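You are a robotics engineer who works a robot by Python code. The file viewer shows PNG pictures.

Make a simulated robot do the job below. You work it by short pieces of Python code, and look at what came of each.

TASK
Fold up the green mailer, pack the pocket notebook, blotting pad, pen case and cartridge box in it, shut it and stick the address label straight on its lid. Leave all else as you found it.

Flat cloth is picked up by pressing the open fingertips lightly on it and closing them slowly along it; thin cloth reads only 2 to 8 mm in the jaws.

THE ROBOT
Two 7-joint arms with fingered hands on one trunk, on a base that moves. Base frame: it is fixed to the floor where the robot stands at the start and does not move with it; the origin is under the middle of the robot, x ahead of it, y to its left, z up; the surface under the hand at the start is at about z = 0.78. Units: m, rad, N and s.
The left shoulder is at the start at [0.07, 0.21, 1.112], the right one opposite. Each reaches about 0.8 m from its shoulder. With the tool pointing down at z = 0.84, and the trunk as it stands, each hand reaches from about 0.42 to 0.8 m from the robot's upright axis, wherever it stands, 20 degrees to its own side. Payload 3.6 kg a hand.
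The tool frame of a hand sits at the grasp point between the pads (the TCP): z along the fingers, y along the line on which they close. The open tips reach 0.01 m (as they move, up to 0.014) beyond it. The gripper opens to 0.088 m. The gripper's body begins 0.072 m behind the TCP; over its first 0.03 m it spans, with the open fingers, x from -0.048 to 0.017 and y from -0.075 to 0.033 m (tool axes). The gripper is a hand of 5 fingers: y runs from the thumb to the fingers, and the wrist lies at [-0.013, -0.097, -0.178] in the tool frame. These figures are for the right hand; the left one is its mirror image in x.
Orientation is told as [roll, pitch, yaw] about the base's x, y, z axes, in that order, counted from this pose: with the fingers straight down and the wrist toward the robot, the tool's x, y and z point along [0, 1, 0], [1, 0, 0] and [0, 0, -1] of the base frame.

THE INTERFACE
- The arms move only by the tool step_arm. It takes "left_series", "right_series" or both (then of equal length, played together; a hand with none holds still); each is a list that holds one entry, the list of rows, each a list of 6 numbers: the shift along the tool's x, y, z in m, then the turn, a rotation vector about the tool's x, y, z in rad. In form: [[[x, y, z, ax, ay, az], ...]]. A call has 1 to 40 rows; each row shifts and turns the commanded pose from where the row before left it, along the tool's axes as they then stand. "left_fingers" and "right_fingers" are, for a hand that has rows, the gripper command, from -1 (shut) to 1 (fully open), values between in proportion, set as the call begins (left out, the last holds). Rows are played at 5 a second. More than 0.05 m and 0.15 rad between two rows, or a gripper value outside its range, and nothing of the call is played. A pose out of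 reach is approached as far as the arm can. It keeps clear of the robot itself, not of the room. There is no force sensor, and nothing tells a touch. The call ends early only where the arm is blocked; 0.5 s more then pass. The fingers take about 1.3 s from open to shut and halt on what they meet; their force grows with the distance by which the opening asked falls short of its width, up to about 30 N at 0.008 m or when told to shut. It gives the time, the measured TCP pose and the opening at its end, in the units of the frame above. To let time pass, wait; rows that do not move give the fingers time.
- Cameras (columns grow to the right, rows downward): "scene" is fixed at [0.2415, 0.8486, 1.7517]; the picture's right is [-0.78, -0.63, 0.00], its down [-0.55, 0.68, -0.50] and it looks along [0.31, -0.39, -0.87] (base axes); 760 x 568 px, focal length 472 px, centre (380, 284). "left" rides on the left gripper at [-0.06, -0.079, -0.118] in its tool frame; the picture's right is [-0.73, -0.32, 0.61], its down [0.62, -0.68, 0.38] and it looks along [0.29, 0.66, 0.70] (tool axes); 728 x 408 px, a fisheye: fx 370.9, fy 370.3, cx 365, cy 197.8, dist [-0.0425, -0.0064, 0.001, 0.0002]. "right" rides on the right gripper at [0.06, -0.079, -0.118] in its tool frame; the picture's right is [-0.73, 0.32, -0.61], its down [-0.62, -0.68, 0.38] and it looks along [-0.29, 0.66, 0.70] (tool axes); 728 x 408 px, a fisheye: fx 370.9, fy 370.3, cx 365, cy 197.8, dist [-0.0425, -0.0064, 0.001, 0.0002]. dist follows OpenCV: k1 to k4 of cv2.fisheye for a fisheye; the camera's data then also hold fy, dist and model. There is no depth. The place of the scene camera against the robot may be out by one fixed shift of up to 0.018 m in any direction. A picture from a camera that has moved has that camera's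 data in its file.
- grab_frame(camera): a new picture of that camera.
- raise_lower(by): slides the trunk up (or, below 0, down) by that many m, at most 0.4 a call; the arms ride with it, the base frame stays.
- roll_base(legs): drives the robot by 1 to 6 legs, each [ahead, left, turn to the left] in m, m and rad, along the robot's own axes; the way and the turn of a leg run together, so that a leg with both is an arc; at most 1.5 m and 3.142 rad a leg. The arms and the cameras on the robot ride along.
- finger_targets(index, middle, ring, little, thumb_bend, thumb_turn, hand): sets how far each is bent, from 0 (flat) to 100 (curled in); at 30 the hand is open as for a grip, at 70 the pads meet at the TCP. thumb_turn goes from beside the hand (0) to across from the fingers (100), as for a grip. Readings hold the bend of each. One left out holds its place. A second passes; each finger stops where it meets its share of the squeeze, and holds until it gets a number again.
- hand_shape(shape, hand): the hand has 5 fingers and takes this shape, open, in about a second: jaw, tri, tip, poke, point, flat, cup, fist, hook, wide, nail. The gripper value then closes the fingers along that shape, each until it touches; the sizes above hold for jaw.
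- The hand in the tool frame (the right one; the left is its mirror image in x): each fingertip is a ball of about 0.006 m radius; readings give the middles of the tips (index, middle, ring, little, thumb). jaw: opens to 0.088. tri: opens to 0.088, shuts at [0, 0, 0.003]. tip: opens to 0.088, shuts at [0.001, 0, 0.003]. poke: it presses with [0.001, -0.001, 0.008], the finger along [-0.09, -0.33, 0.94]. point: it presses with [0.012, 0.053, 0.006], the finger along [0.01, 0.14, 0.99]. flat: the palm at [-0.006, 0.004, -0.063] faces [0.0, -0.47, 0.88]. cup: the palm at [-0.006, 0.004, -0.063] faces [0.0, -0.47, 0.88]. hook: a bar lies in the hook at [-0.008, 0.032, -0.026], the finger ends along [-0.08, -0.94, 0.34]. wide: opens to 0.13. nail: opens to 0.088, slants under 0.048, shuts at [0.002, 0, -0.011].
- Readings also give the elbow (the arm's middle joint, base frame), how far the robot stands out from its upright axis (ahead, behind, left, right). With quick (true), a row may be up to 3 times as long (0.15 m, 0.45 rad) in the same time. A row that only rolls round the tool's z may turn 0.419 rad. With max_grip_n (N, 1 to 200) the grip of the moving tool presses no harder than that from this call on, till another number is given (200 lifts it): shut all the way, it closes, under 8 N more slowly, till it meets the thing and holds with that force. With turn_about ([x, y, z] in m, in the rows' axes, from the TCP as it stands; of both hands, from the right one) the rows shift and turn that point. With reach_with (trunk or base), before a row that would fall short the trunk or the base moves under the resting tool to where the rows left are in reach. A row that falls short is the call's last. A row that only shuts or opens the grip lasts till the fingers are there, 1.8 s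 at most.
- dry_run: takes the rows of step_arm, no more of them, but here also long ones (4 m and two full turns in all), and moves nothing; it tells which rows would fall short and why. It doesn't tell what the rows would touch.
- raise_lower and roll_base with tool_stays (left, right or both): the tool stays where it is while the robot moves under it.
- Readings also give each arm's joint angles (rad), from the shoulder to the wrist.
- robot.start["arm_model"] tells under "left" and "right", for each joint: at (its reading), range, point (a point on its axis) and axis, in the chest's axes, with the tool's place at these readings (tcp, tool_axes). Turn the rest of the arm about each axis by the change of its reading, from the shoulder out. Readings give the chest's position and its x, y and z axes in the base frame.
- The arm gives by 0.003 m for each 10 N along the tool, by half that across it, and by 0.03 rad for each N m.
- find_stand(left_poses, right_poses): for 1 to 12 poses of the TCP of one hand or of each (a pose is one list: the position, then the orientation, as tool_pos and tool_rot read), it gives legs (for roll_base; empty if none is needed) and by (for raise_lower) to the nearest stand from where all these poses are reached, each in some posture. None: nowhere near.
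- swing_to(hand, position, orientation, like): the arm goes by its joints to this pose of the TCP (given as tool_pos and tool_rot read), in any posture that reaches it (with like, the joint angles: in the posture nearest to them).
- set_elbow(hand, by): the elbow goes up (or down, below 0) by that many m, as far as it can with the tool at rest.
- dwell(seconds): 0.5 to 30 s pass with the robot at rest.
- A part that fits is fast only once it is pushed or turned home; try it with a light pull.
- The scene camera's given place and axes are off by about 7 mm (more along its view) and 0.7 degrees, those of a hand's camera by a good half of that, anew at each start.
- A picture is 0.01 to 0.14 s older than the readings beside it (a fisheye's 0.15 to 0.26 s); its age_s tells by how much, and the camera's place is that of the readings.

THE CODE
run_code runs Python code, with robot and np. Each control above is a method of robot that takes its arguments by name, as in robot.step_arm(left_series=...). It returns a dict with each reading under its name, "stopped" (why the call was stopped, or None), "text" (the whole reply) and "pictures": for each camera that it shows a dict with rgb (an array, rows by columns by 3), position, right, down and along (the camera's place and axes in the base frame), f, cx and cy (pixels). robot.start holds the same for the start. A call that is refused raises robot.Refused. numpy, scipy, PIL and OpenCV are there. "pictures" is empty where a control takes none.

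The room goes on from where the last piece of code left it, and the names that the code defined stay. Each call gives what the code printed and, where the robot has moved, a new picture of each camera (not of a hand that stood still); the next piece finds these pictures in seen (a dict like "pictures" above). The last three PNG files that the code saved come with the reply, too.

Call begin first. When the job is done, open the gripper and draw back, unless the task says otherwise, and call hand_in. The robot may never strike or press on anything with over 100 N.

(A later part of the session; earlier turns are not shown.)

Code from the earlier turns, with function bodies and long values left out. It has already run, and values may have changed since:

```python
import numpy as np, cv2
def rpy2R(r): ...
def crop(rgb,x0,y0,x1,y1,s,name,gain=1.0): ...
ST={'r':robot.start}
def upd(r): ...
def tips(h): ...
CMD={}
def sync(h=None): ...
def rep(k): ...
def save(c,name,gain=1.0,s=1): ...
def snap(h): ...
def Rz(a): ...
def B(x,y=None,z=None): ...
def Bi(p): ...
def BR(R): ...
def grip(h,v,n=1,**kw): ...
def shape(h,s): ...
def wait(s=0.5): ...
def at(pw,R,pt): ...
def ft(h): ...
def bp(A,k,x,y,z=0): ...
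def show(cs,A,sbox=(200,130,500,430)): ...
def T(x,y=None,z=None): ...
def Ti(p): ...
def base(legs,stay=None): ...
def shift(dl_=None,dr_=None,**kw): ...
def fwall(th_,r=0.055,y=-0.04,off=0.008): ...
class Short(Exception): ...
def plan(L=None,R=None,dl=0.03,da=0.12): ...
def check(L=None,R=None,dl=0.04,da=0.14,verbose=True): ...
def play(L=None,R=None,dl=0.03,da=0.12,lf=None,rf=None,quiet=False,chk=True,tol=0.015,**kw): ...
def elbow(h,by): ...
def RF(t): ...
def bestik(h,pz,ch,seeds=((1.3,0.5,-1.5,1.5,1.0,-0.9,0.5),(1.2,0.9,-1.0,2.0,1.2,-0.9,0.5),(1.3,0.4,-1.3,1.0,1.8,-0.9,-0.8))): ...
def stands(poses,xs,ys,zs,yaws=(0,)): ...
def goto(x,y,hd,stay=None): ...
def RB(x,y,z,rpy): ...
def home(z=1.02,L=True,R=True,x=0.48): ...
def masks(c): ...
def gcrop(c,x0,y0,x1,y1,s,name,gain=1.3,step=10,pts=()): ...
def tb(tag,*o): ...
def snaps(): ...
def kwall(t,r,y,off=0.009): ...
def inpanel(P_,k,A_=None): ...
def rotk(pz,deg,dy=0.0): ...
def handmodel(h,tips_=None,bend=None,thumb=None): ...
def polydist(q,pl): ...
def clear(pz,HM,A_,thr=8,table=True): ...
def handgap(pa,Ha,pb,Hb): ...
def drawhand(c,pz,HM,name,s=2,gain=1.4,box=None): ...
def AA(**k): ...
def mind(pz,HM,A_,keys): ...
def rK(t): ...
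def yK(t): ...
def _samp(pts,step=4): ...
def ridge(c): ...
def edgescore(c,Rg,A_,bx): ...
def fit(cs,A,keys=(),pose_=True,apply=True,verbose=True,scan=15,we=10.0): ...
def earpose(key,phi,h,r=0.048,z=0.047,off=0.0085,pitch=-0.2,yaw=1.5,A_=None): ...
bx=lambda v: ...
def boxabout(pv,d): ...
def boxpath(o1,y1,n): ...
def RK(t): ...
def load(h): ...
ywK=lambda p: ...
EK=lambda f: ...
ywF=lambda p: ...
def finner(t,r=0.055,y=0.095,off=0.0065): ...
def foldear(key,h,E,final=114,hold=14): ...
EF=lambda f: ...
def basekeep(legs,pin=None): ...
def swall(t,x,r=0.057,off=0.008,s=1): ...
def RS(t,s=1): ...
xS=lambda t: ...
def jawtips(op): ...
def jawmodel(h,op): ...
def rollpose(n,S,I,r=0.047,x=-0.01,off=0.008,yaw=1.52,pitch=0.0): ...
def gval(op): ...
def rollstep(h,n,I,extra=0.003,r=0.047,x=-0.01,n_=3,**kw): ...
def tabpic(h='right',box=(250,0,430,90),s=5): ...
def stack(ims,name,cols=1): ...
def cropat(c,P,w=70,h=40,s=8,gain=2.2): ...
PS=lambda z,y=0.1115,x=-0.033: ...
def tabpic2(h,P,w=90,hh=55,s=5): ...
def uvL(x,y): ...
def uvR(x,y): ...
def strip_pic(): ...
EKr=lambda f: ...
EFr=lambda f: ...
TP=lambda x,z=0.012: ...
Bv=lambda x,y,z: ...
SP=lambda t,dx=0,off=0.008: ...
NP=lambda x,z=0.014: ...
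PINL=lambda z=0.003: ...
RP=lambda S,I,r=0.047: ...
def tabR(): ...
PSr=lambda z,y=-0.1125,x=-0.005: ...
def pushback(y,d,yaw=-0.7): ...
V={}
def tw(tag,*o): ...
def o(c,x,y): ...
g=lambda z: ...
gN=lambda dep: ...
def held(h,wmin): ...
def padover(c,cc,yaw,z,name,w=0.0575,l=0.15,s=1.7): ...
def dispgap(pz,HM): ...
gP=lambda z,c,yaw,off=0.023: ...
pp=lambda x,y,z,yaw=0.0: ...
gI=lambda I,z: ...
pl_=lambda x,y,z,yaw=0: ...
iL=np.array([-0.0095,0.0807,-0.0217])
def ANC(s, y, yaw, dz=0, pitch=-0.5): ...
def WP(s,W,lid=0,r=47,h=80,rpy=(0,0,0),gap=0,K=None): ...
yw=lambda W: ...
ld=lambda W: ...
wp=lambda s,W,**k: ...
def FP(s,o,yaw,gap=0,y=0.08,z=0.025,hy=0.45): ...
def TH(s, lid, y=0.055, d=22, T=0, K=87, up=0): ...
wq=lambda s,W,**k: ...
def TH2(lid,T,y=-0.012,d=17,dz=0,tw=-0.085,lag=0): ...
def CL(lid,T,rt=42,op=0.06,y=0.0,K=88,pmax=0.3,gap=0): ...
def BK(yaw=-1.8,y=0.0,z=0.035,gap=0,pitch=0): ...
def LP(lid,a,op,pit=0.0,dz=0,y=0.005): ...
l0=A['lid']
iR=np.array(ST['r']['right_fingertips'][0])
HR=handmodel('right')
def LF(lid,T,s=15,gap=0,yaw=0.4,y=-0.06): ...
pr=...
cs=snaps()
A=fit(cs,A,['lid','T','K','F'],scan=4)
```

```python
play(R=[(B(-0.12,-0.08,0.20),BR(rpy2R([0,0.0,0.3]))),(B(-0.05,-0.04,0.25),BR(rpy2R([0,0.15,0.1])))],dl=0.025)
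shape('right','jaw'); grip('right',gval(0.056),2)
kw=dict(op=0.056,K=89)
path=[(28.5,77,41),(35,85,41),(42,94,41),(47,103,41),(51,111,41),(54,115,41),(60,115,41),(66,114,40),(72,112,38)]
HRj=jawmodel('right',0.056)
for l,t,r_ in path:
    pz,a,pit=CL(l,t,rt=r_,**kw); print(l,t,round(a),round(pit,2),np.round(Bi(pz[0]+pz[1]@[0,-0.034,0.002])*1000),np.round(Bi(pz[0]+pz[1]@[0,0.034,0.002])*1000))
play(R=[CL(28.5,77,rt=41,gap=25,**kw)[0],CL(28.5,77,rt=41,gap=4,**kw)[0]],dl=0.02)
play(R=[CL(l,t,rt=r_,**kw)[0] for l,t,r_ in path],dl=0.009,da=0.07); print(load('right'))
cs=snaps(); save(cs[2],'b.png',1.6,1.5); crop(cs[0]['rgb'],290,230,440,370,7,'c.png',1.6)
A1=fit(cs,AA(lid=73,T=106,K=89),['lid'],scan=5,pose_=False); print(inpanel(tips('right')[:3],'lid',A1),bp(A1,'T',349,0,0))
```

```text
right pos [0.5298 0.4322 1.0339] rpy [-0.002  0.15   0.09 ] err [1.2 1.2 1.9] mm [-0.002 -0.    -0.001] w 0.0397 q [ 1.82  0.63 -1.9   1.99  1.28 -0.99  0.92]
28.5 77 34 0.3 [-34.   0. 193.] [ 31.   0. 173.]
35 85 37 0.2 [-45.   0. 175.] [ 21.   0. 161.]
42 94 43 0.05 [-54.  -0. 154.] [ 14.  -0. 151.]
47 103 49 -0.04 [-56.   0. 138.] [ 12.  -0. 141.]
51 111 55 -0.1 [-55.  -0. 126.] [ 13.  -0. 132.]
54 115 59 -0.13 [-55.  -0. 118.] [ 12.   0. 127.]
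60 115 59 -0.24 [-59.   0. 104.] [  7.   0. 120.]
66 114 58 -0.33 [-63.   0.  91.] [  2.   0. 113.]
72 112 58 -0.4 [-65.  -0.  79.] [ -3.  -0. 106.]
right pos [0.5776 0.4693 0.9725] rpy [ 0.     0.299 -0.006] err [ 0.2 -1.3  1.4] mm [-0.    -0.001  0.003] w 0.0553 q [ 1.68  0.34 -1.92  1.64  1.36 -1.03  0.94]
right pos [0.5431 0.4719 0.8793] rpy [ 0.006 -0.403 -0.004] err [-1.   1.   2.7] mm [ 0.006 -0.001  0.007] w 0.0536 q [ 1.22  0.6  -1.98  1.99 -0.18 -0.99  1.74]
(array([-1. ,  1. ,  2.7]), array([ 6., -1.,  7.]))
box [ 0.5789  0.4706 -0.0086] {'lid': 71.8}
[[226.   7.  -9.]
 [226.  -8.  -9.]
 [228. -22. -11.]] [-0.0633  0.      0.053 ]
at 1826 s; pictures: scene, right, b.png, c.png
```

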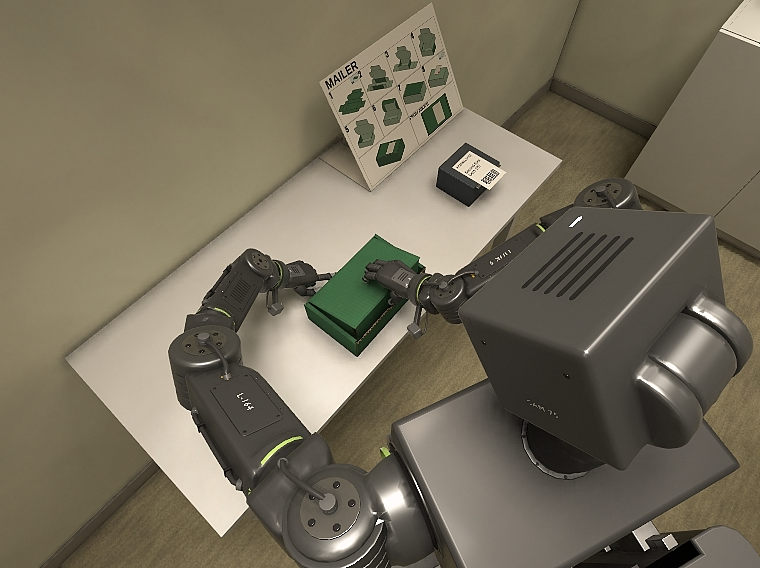

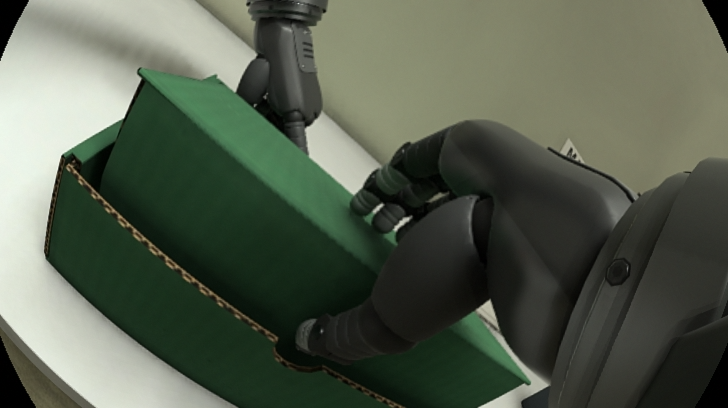

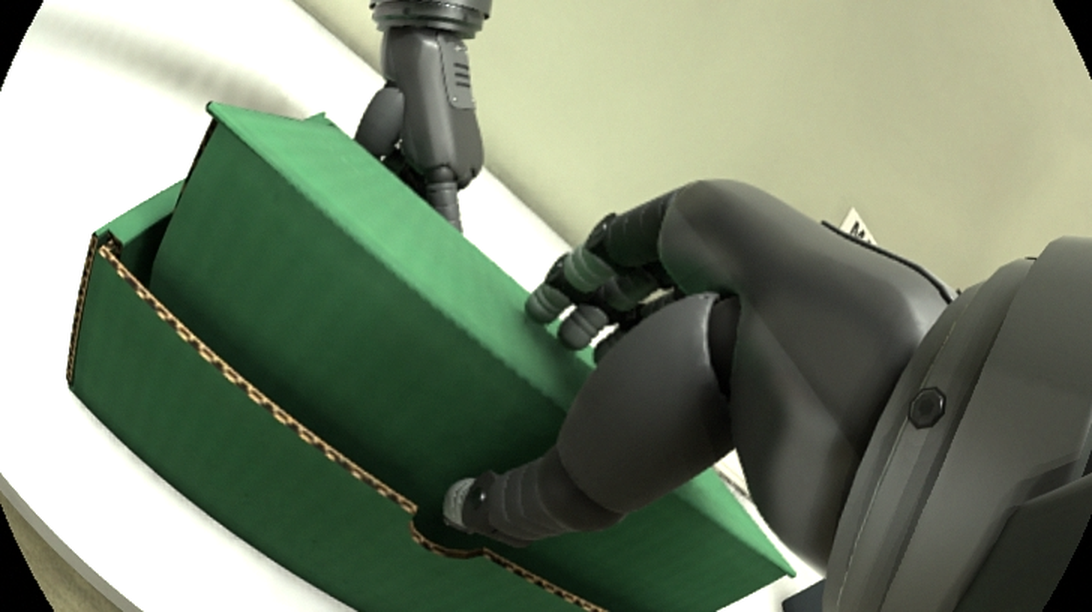

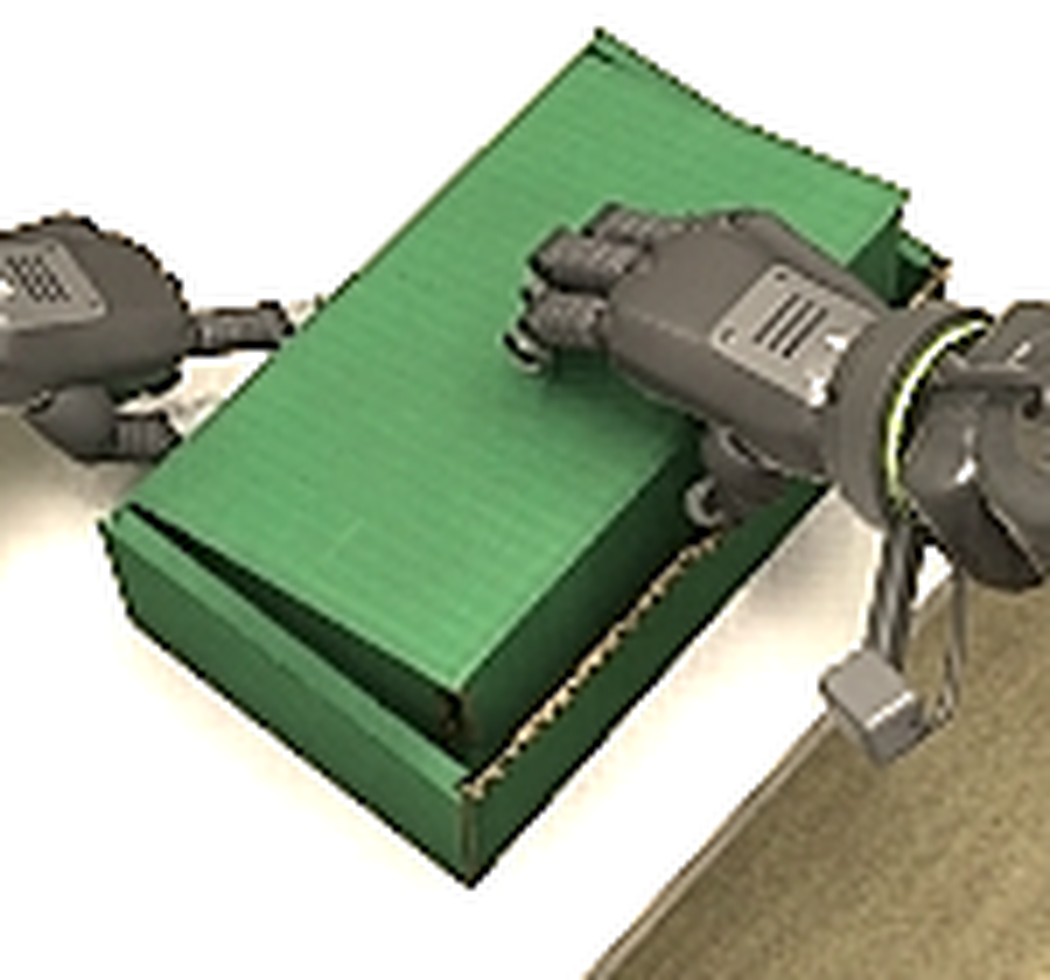

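```python
play(R=[LP(l,57,0.056,p_,y=0) for l,p_ in ((76,-0.33),(79.5,-0.22),(83,-0.08),(85,0.08),(87,0.2))],dl=0.007,da=0.07); print(load('right'))
cs=snaps(); save(cs[2],'b.png',1.6,1.5); crop(cs[0]['rgb'],290,230,440,370,7,'c.png',1.6)
A1=fit(cs,AA(lid=86,T=95,K=89),['lid'],scan=5,pose_=False); print(np.round(Bi(tips('right'))*1000))
```

```text
right pos [0.5389 0.4708 0.88  ] rpy [ 0.003  0.201 -0.003] err [ 0.9 -0.2  1.4] mm [0.003 0.001 0.005] w 0.0558 q [ 1.55  0.39 -2.07  1.79  0.94 -0.87  1.25]
(array([ 0.9, -0.2,  1.4]), array([3., 1., 5.]))
box [ 0.5789  0.4706 -0.0086] {'lid': 89.2}
[[ -7.   5.  88.]
 [ -7.  -9.  88.]
 [ -7. -23.  91.]
 [ -2. -35. 101.]
 [-75.  -1. 101.]]
at 1829 s; pictures: scene, right, b.png, c.png
```

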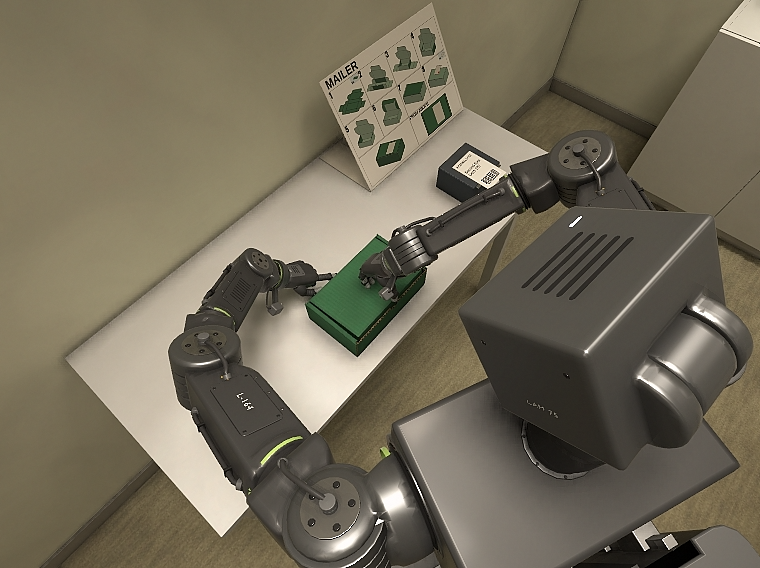

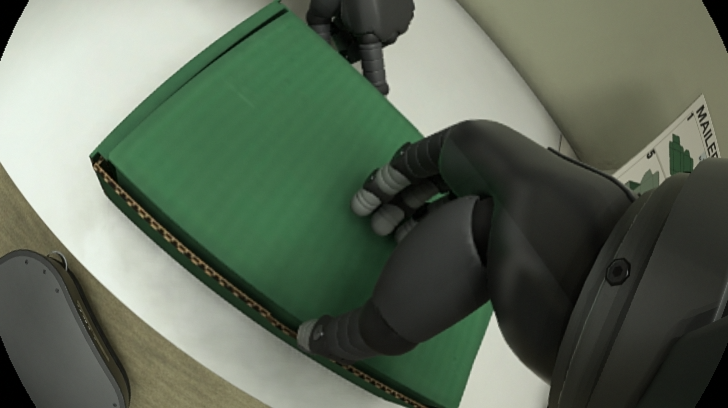

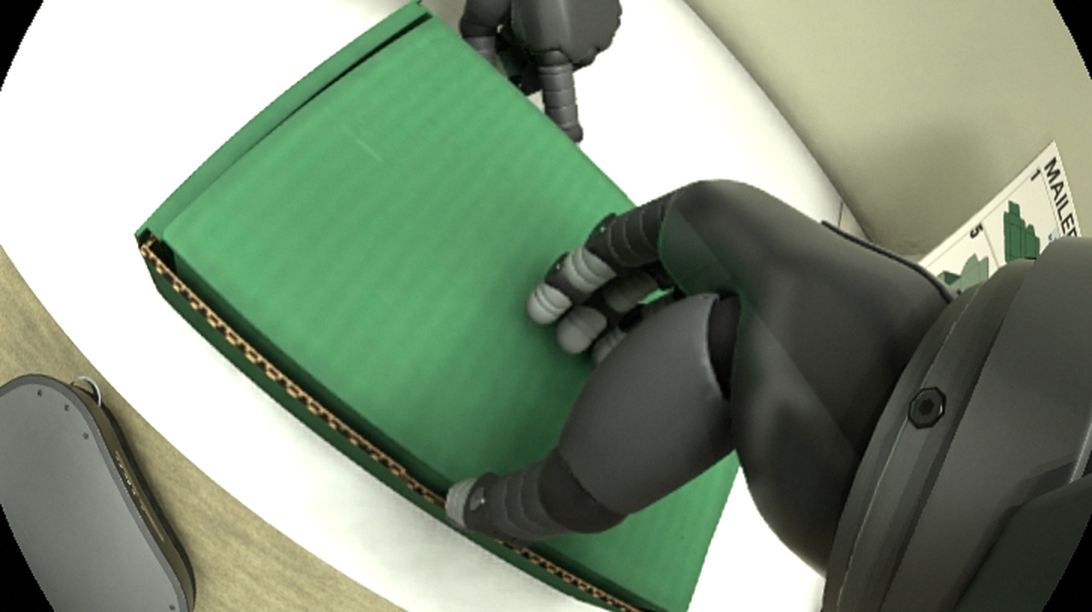

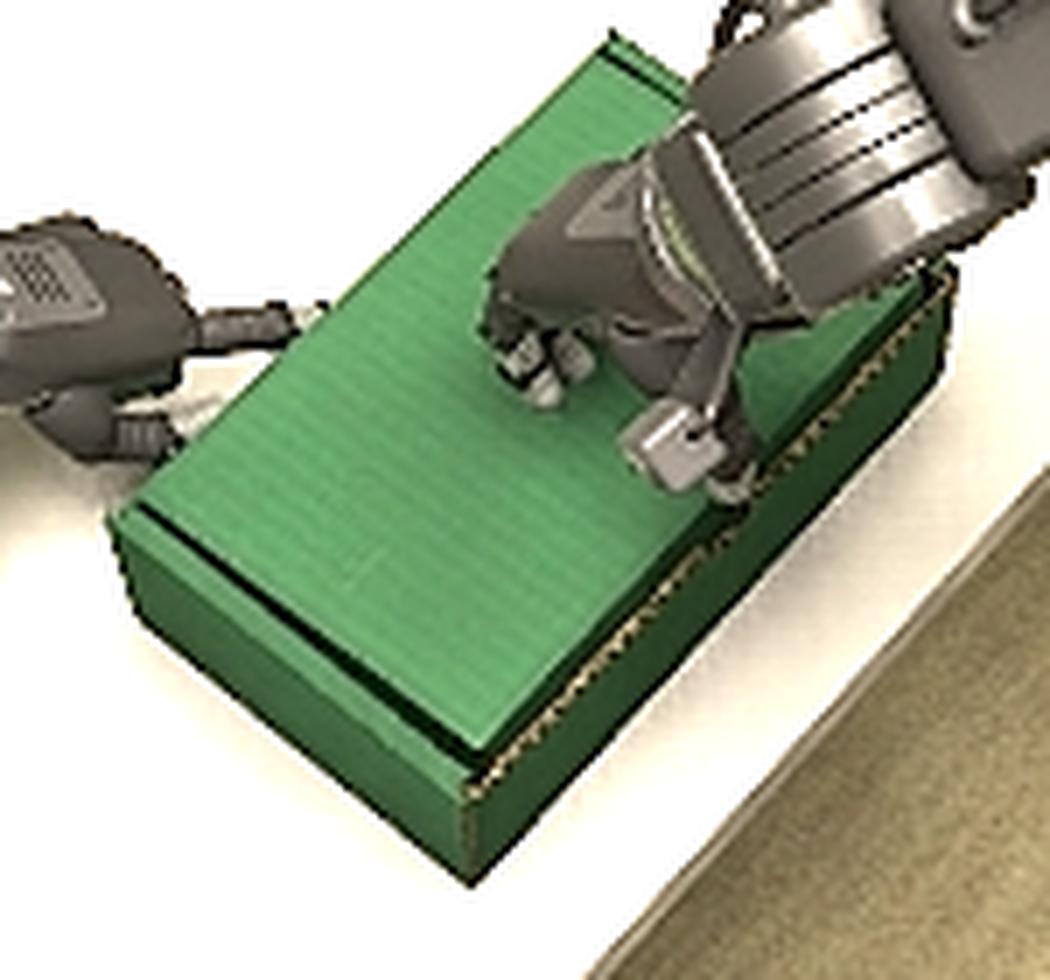

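```python
for l in (89,91,93,95,97):
    play(R=[LP(l,57,0.056,0.2,y=0)],dl=0.004,quiet=True); ld_=load('right'); print(l,ld_,np.round(Bi(tips('right'))[:2,2]*1000,1),ST['r']['right_grip_width'])
    if ld_[0][2]>4.2: break
cs=snaps(); save(cs[2],'b.png',1.6,1.5); crop(cs[0]['rgb'],290,230,440,370,7,'c.png',1.6); save(cs[1],'a.png',1.6,1.5)
```

```text
89 (array([-0.1,  0.5,  1.6]), array([ 3., -1.,  3.])) [85.2 85.2] 0.0572
91 (array([-0.9,  0.3,  1.8]), array([ 3., -1.,  3.])) [82.5 82.5] 0.0572
93 (array([1.1, 0.2, 1.3]), array([ 3., -1.,  3.])) [79.1 79.1] 0.0568
95 (array([1.1, 0.5, 2.8]), array([ 3., -5.,  2.])) [77.8 78.6] 0.0564
97 (array([1.4, 1.9, 6.2]), array([ 3., -9.,  2.])) [79.2 79.3] 0.0555
at 1833 s; pictures: scene, right, b.png, c.png, a.png
```

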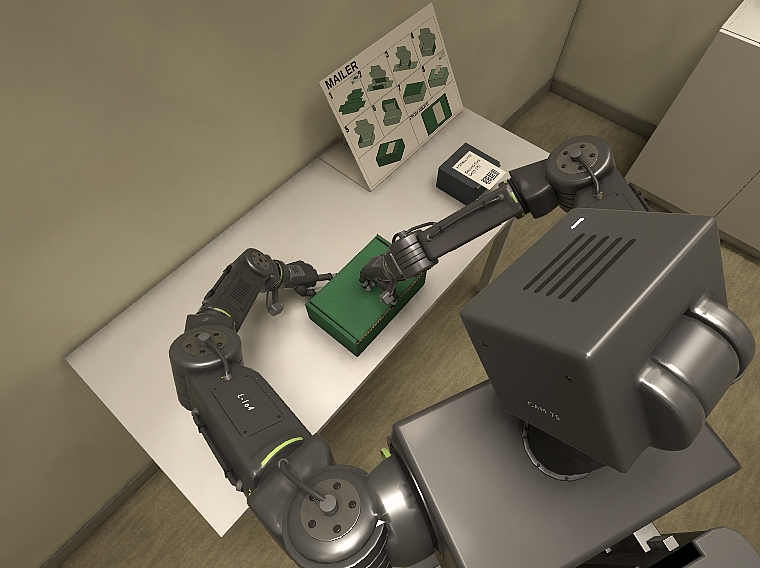

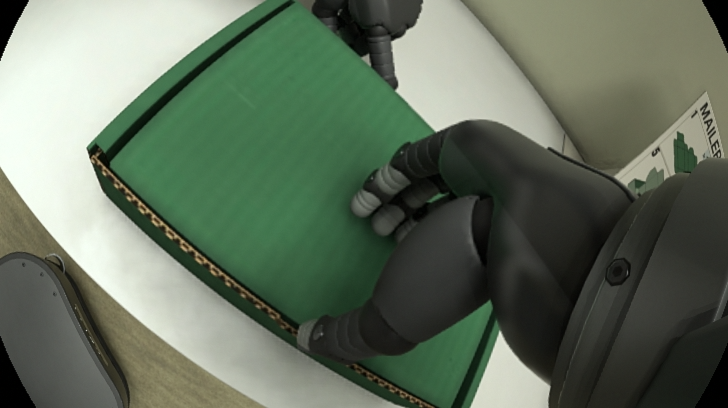

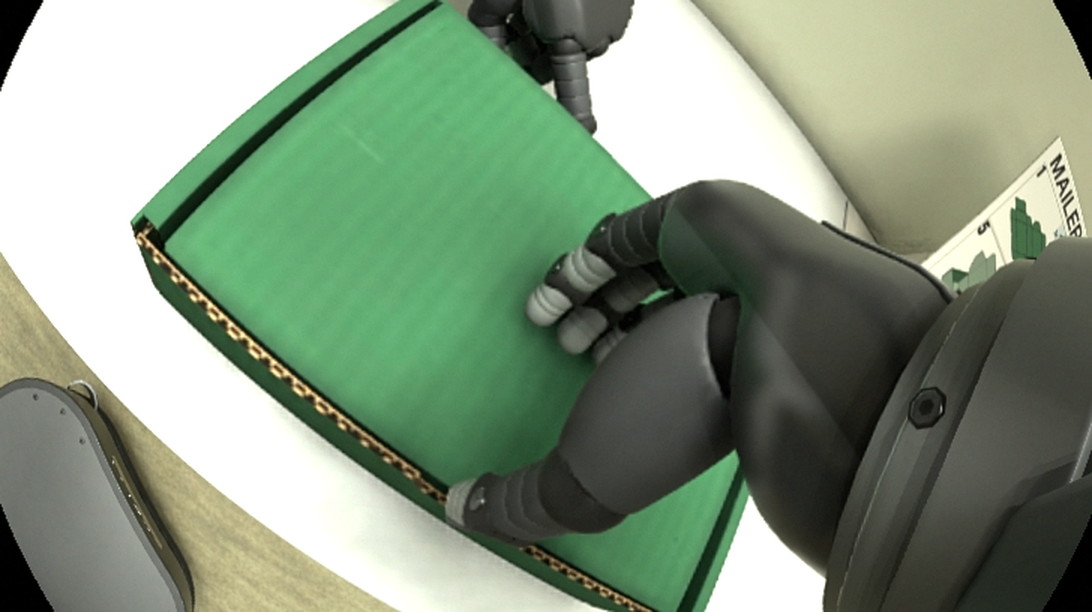

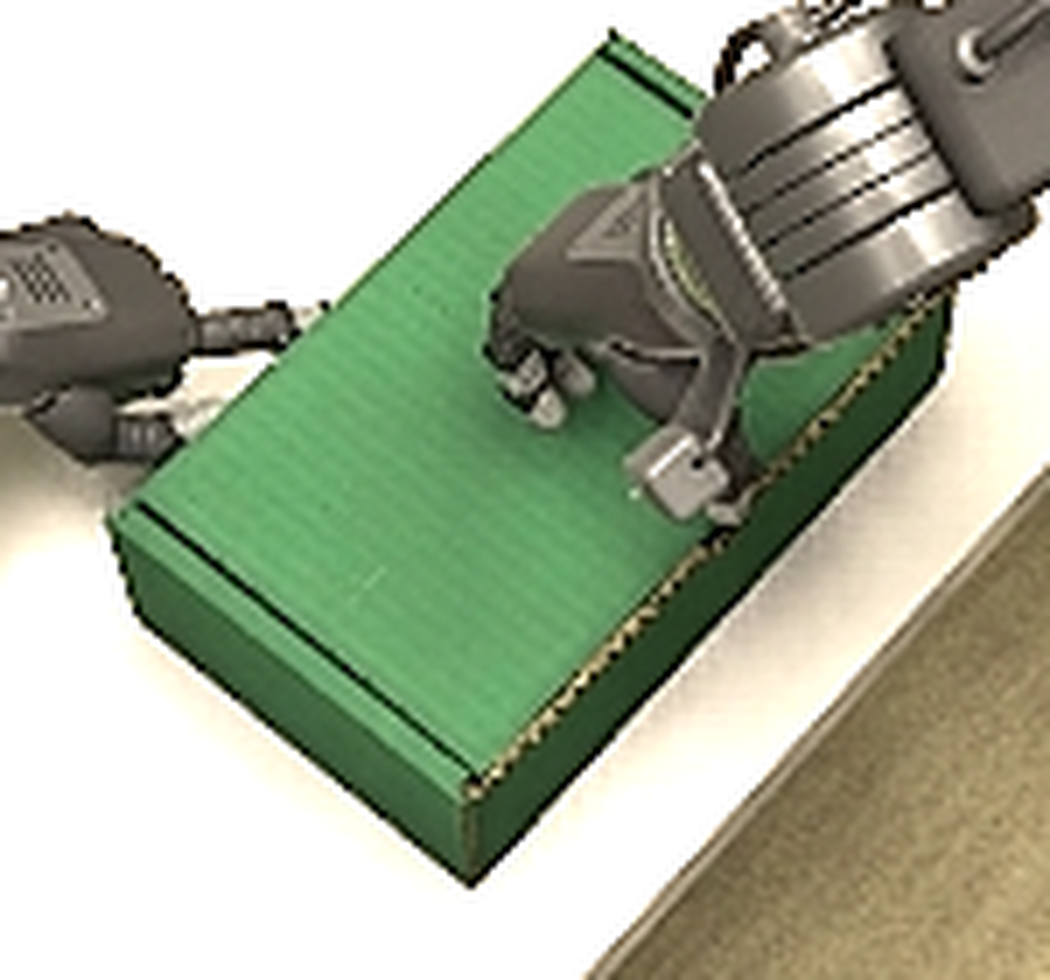

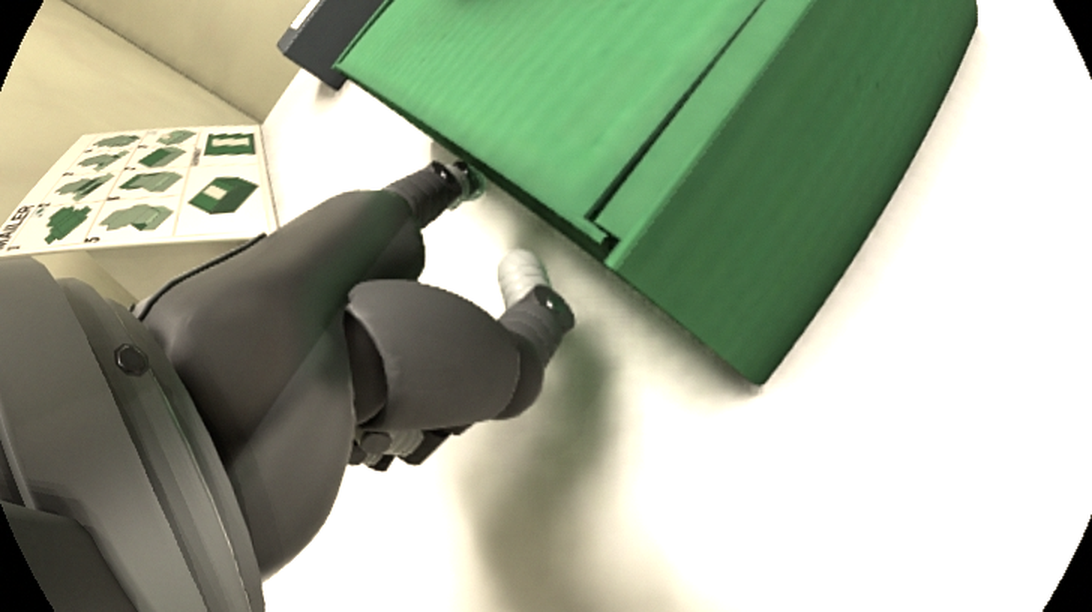

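```python
play(R=[LP(95,57,0.056,0.2,y=0)],dl=0.004,quiet=True); wait(20)
cs0=snaps()
p,R=CMD['right']; play(R=[(p+np.array([0,0,0.03]),R),(B(-0.07,-0.06,0.19),BR(rpy2R([0,-0.1,0.2])))],dl=0.015)
play(L=[BK(-1.85,gap=0.02),at(B(0.11,0.12,0.10),BR(rpy2R([0,0,-1.7])),iL)],dl=0.02)
wait(5)
cs=snaps(); A=fit(cs,AA(lid=91,T=90,K=89,WL=95,WR=95),['lid'],scan=5); save(cs[2],'b.png',1.6,1.5); crop(cs[0]['rgb'],290,230,440,370,7,'c.png',1.6); save(cs[1],'a.png',1.6,1.5)
```

```text
right pos [0.5083 0.412  0.9743] rpy [-0.001 -0.102  0.193] err [-0.1  0.8  2.3] mm [-0.001 -0.002  0.002] w 0.0565 q [ 1.73  0.82 -2.09  2.15  0.7  -0.69  1.14]
left pos [0.7087 0.6681 0.8606] rpy [ 0.002  0.002 -1.713] err [-1.8 -0.2  0.3] mm [ 0.002 -0.002 -0.004] w 0.0397 q [ 1.36  0.87 -1.91  1.34  2.25 -0.68 -1.22]
box [ 0.5789  0.4698 -0.0256] {'lid': 93.9}
at 1864 s; pictures: scene, right, left, b.png, c.png, a.png
```

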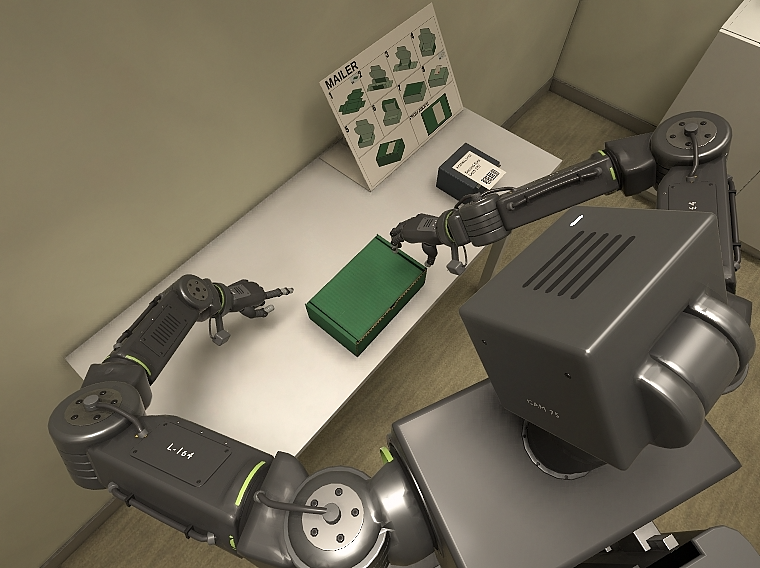

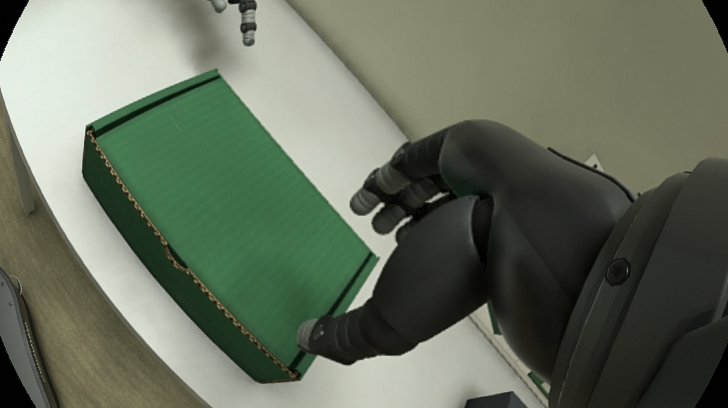

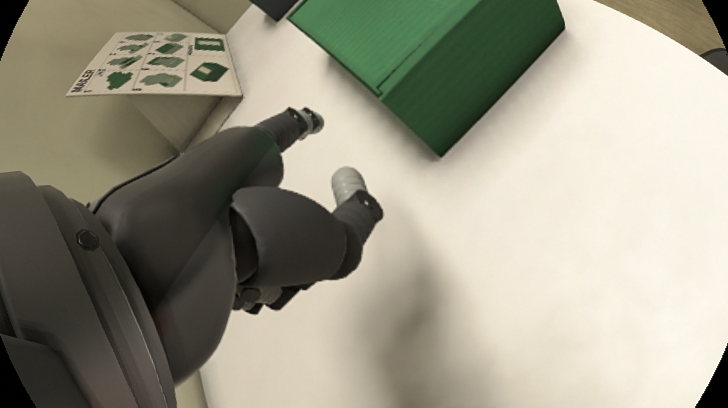

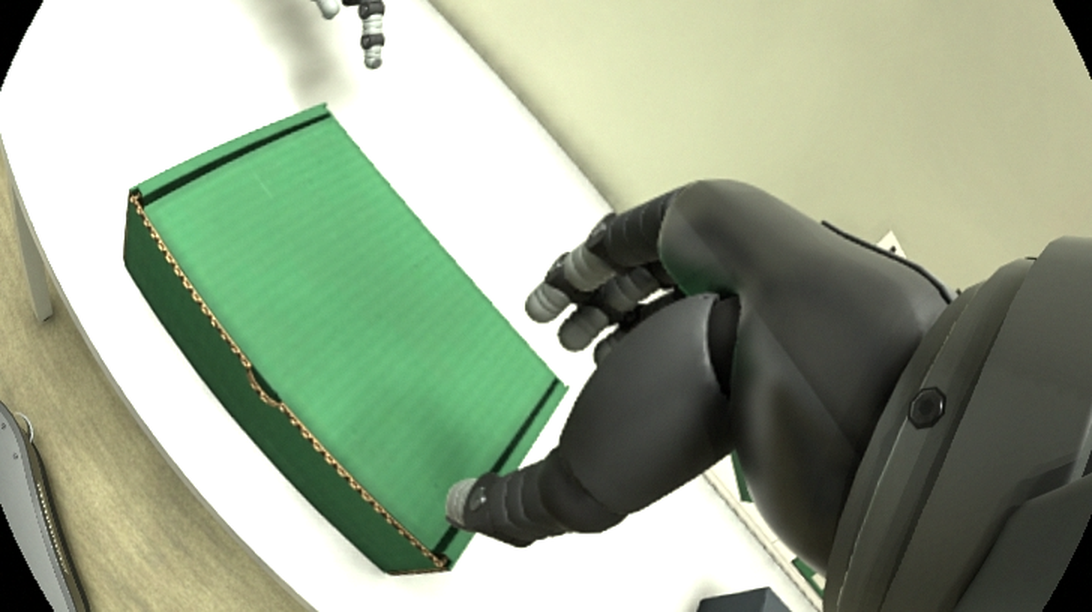

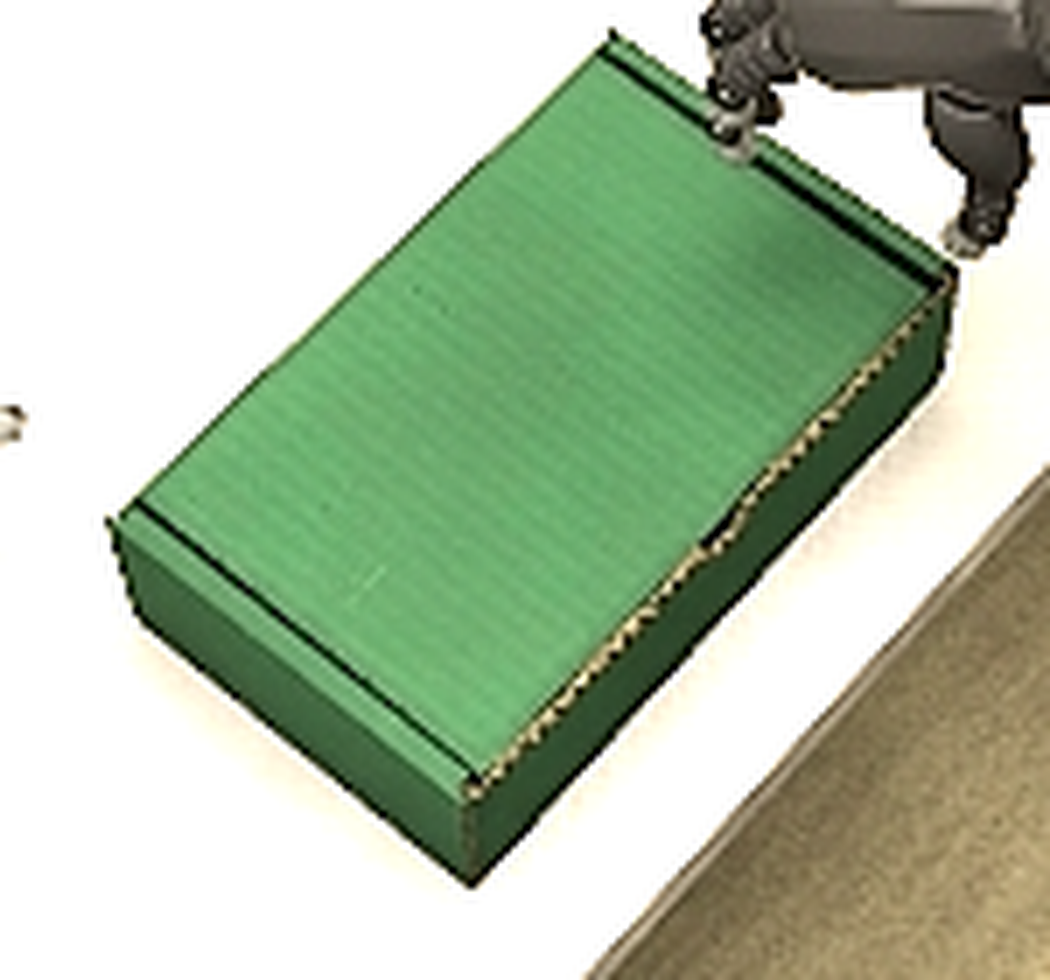

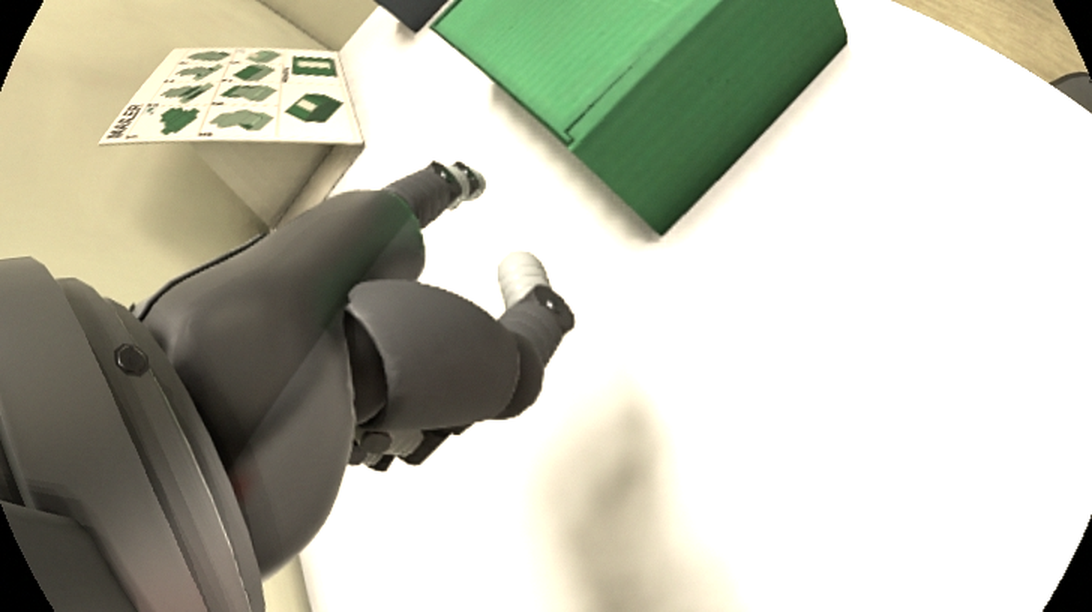

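```python
play(L=[at(B(0.08,0.2,0.22),BR(rpy2R([0,0,-1.4])),iL),(np.array([0.62,0.74,1.10]),rpy2R([0,-0.2,-0.8]))],R=[(np.array([0.47,0.33,1.08]),rpy2R([0,-0.3,0.0]))],dl=0.03)
goto(-0.02,0.27,0.0)
r=upd(robot.raise_lower(by=-0.12)); sync(); rep('left'); rep('right'); print(r['chest position'])
grip('right',1,2)
play(R=[(np.array([0.46,-0.02,0.95]),rpy2R([0,-0.5,0.0]))],dl=0.03)
cs=snaps(); V['d1']=cs; save(cs[2],'b.png',1.3,1.7); save(cs[1],'a.png',1.3,1.7)
```

```text
left pos [0.6192 0.7409 1.1012] rpy [ 0.001 -0.207 -0.796] err [-0.8  0.9  1.2] mm [-0.004 -0.006  0.004] w 0.0397 q [ 1.98  1.59 -1.91  2.45  1.12 -0.91  0.7 ]
right pos [0.4702 0.3308 1.0803] rpy [ 0.005 -0.298 -0.002] err [0.2 0.8 0.3] mm [ 0.005  0.002 -0.001] w 0.0565 q [ 1.93  1.23 -2.03  2.34  0.79 -0.73  1.04]
 [-0.0172, 0.2744, 0.009]
left pos [0.4079 0.5392 0.9806] rpy [ 0.001 -0.206 -0.325] err [0. 0. 0.] mm [0. 0. 0.] w 0.0397 q [ 1.98  1.59 -1.9   2.45  1.12 -0.92  0.7 ]
right pos [0.4644 0.1057 0.9606] rpy [ 0.004 -0.299  0.472] err [0. 0. 0.] mm [0. 0. 0.] w 0.0565 q [ 1.93  1.23 -2.02  2.34  0.8  -0.73  1.03]
[-0.0146, 0.2763, 1.1186]
right pos [ 0.4599 -0.0194  0.9482] rpy [ 0.003 -0.496  0.002] err [-0.1  0.6 -1.8] mm [0.003 0.004 0.003] w 0.0793 q [ 1.75  1.56 -2.    2.44  0.24 -0.9   1.43]
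at 1881 s; pictures: scene, right, left, b.png, a.png
```

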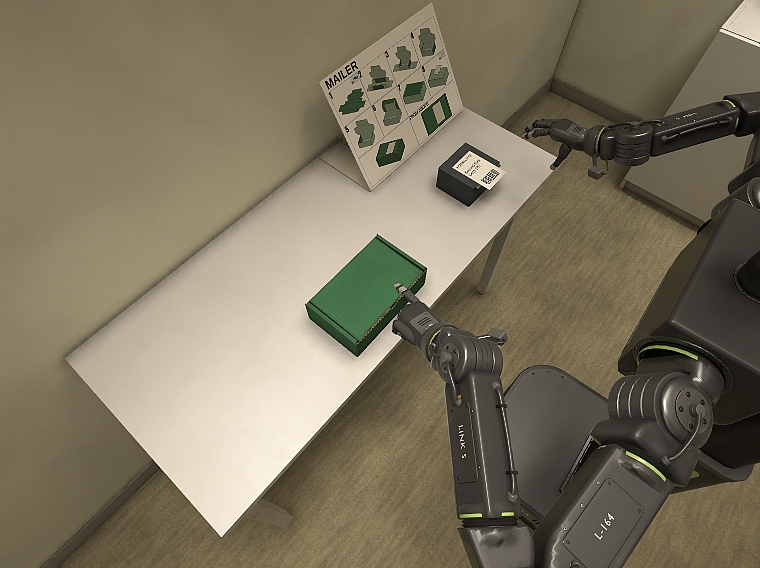

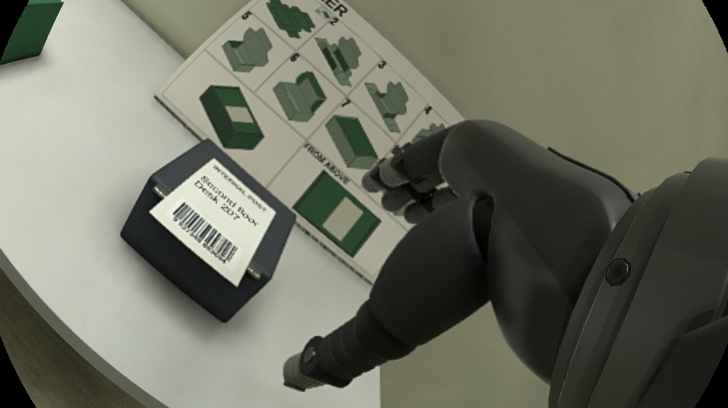

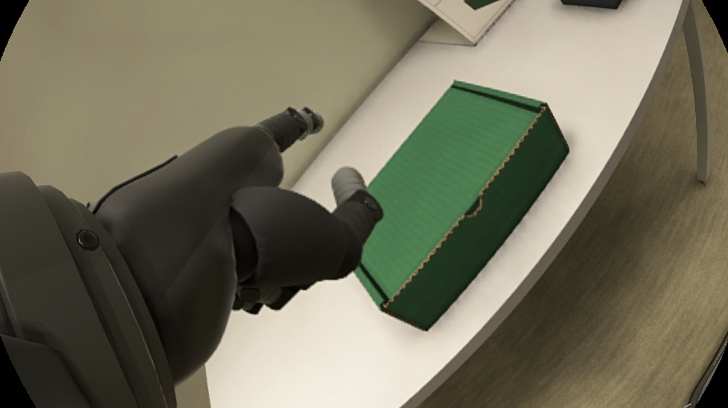

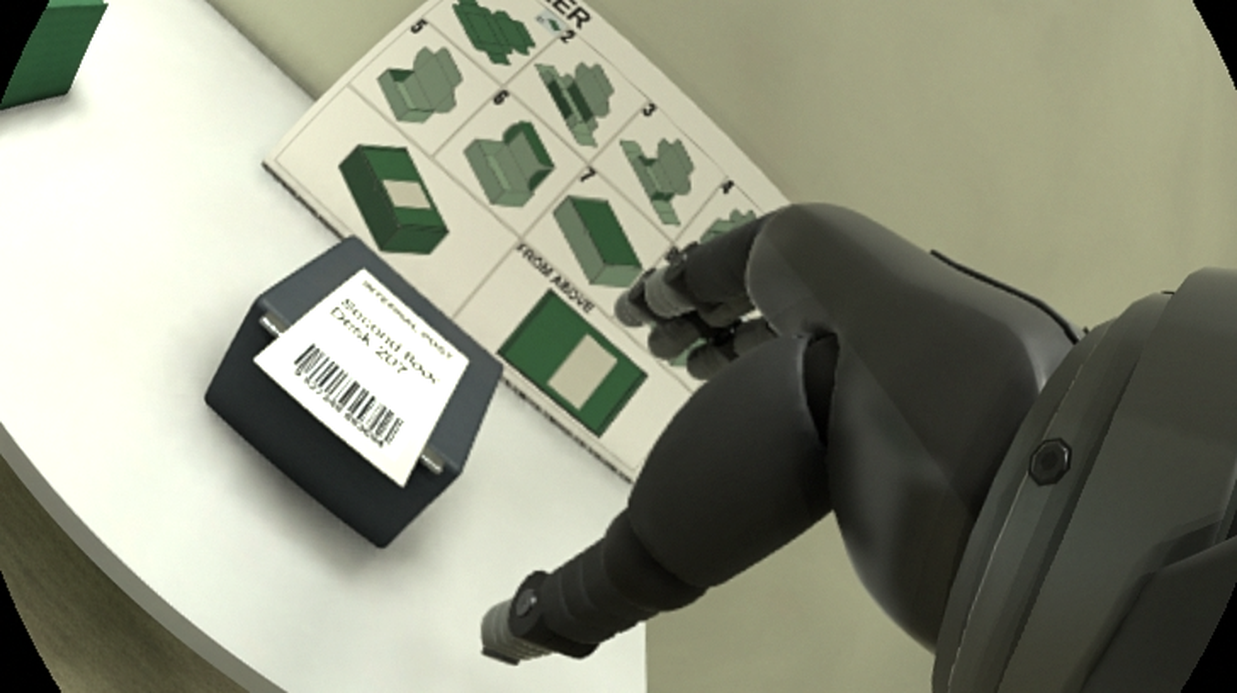

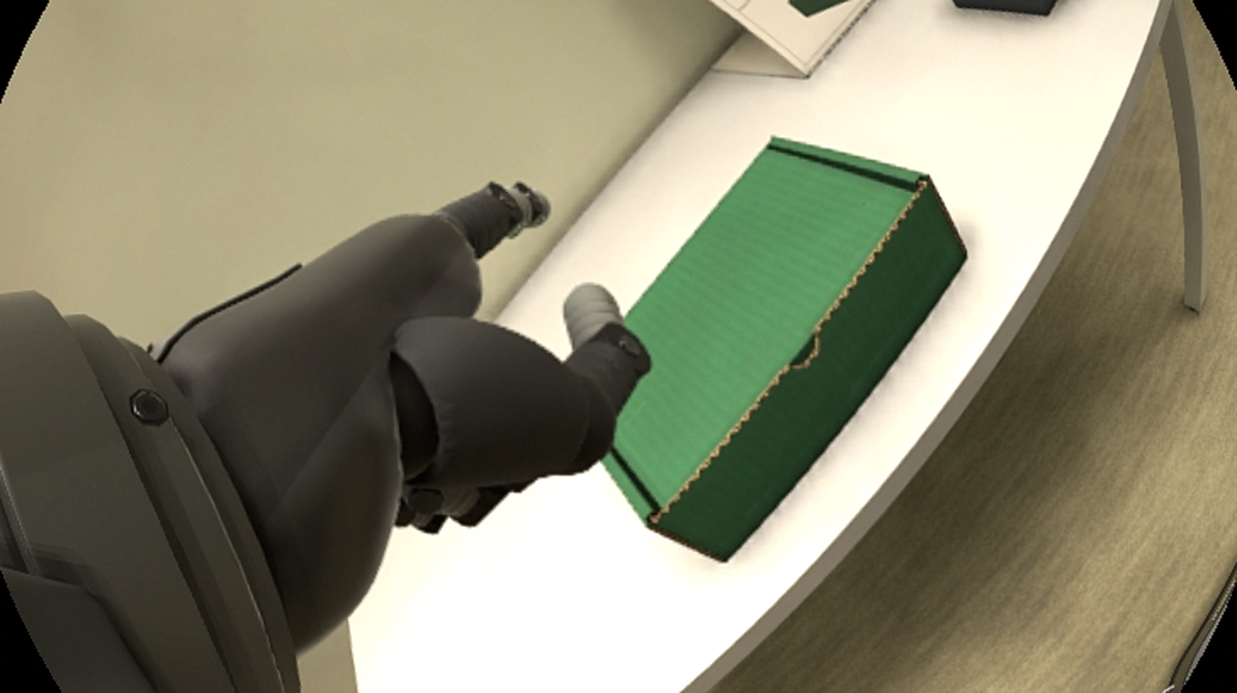

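```python
play(R=[(np.array([0.60,-0.17,0.95]),rpy2R([0,-0.55,-0.1]))],dl=0.03)
wait(0.5); V['d2']=snap('right')
play(R=[(np.array([0.50,-0.10,0.93]),rpy2R([0,-0.7,0.2])),(np.array([0.49,-0.075,0.88]),rpy2R([0,-0.9,0.2]))],dl=0.03)
wait(0.5); V['d3']=snap('right')
save(V['d2'],'a.png',1.2,1.7); save(V['d3'],'b.png',1.2,1.7)
```

```text
right pos [ 0.6    -0.1707  0.9513] rpy [ 0.002 -0.549 -0.101] err [ 0.  -0.7  1.3] mm [0.002 0.001 0.   ] w 0.0793 q [ 1.7   1.37 -1.94  1.7   0.38 -0.43  1.32]
right pos [ 0.4888 -0.0748  0.8823] rpy [-0.002 -0.901  0.202] err [-1.2  0.2  2.3] mm [-0.001 -0.001  0.   ] w 0.0793 q [ 1.42  1.52 -2.14  2.01 -1.28 -0.73  2.62]
at 1889 s; pictures: scene, right, a.png, b.png
```

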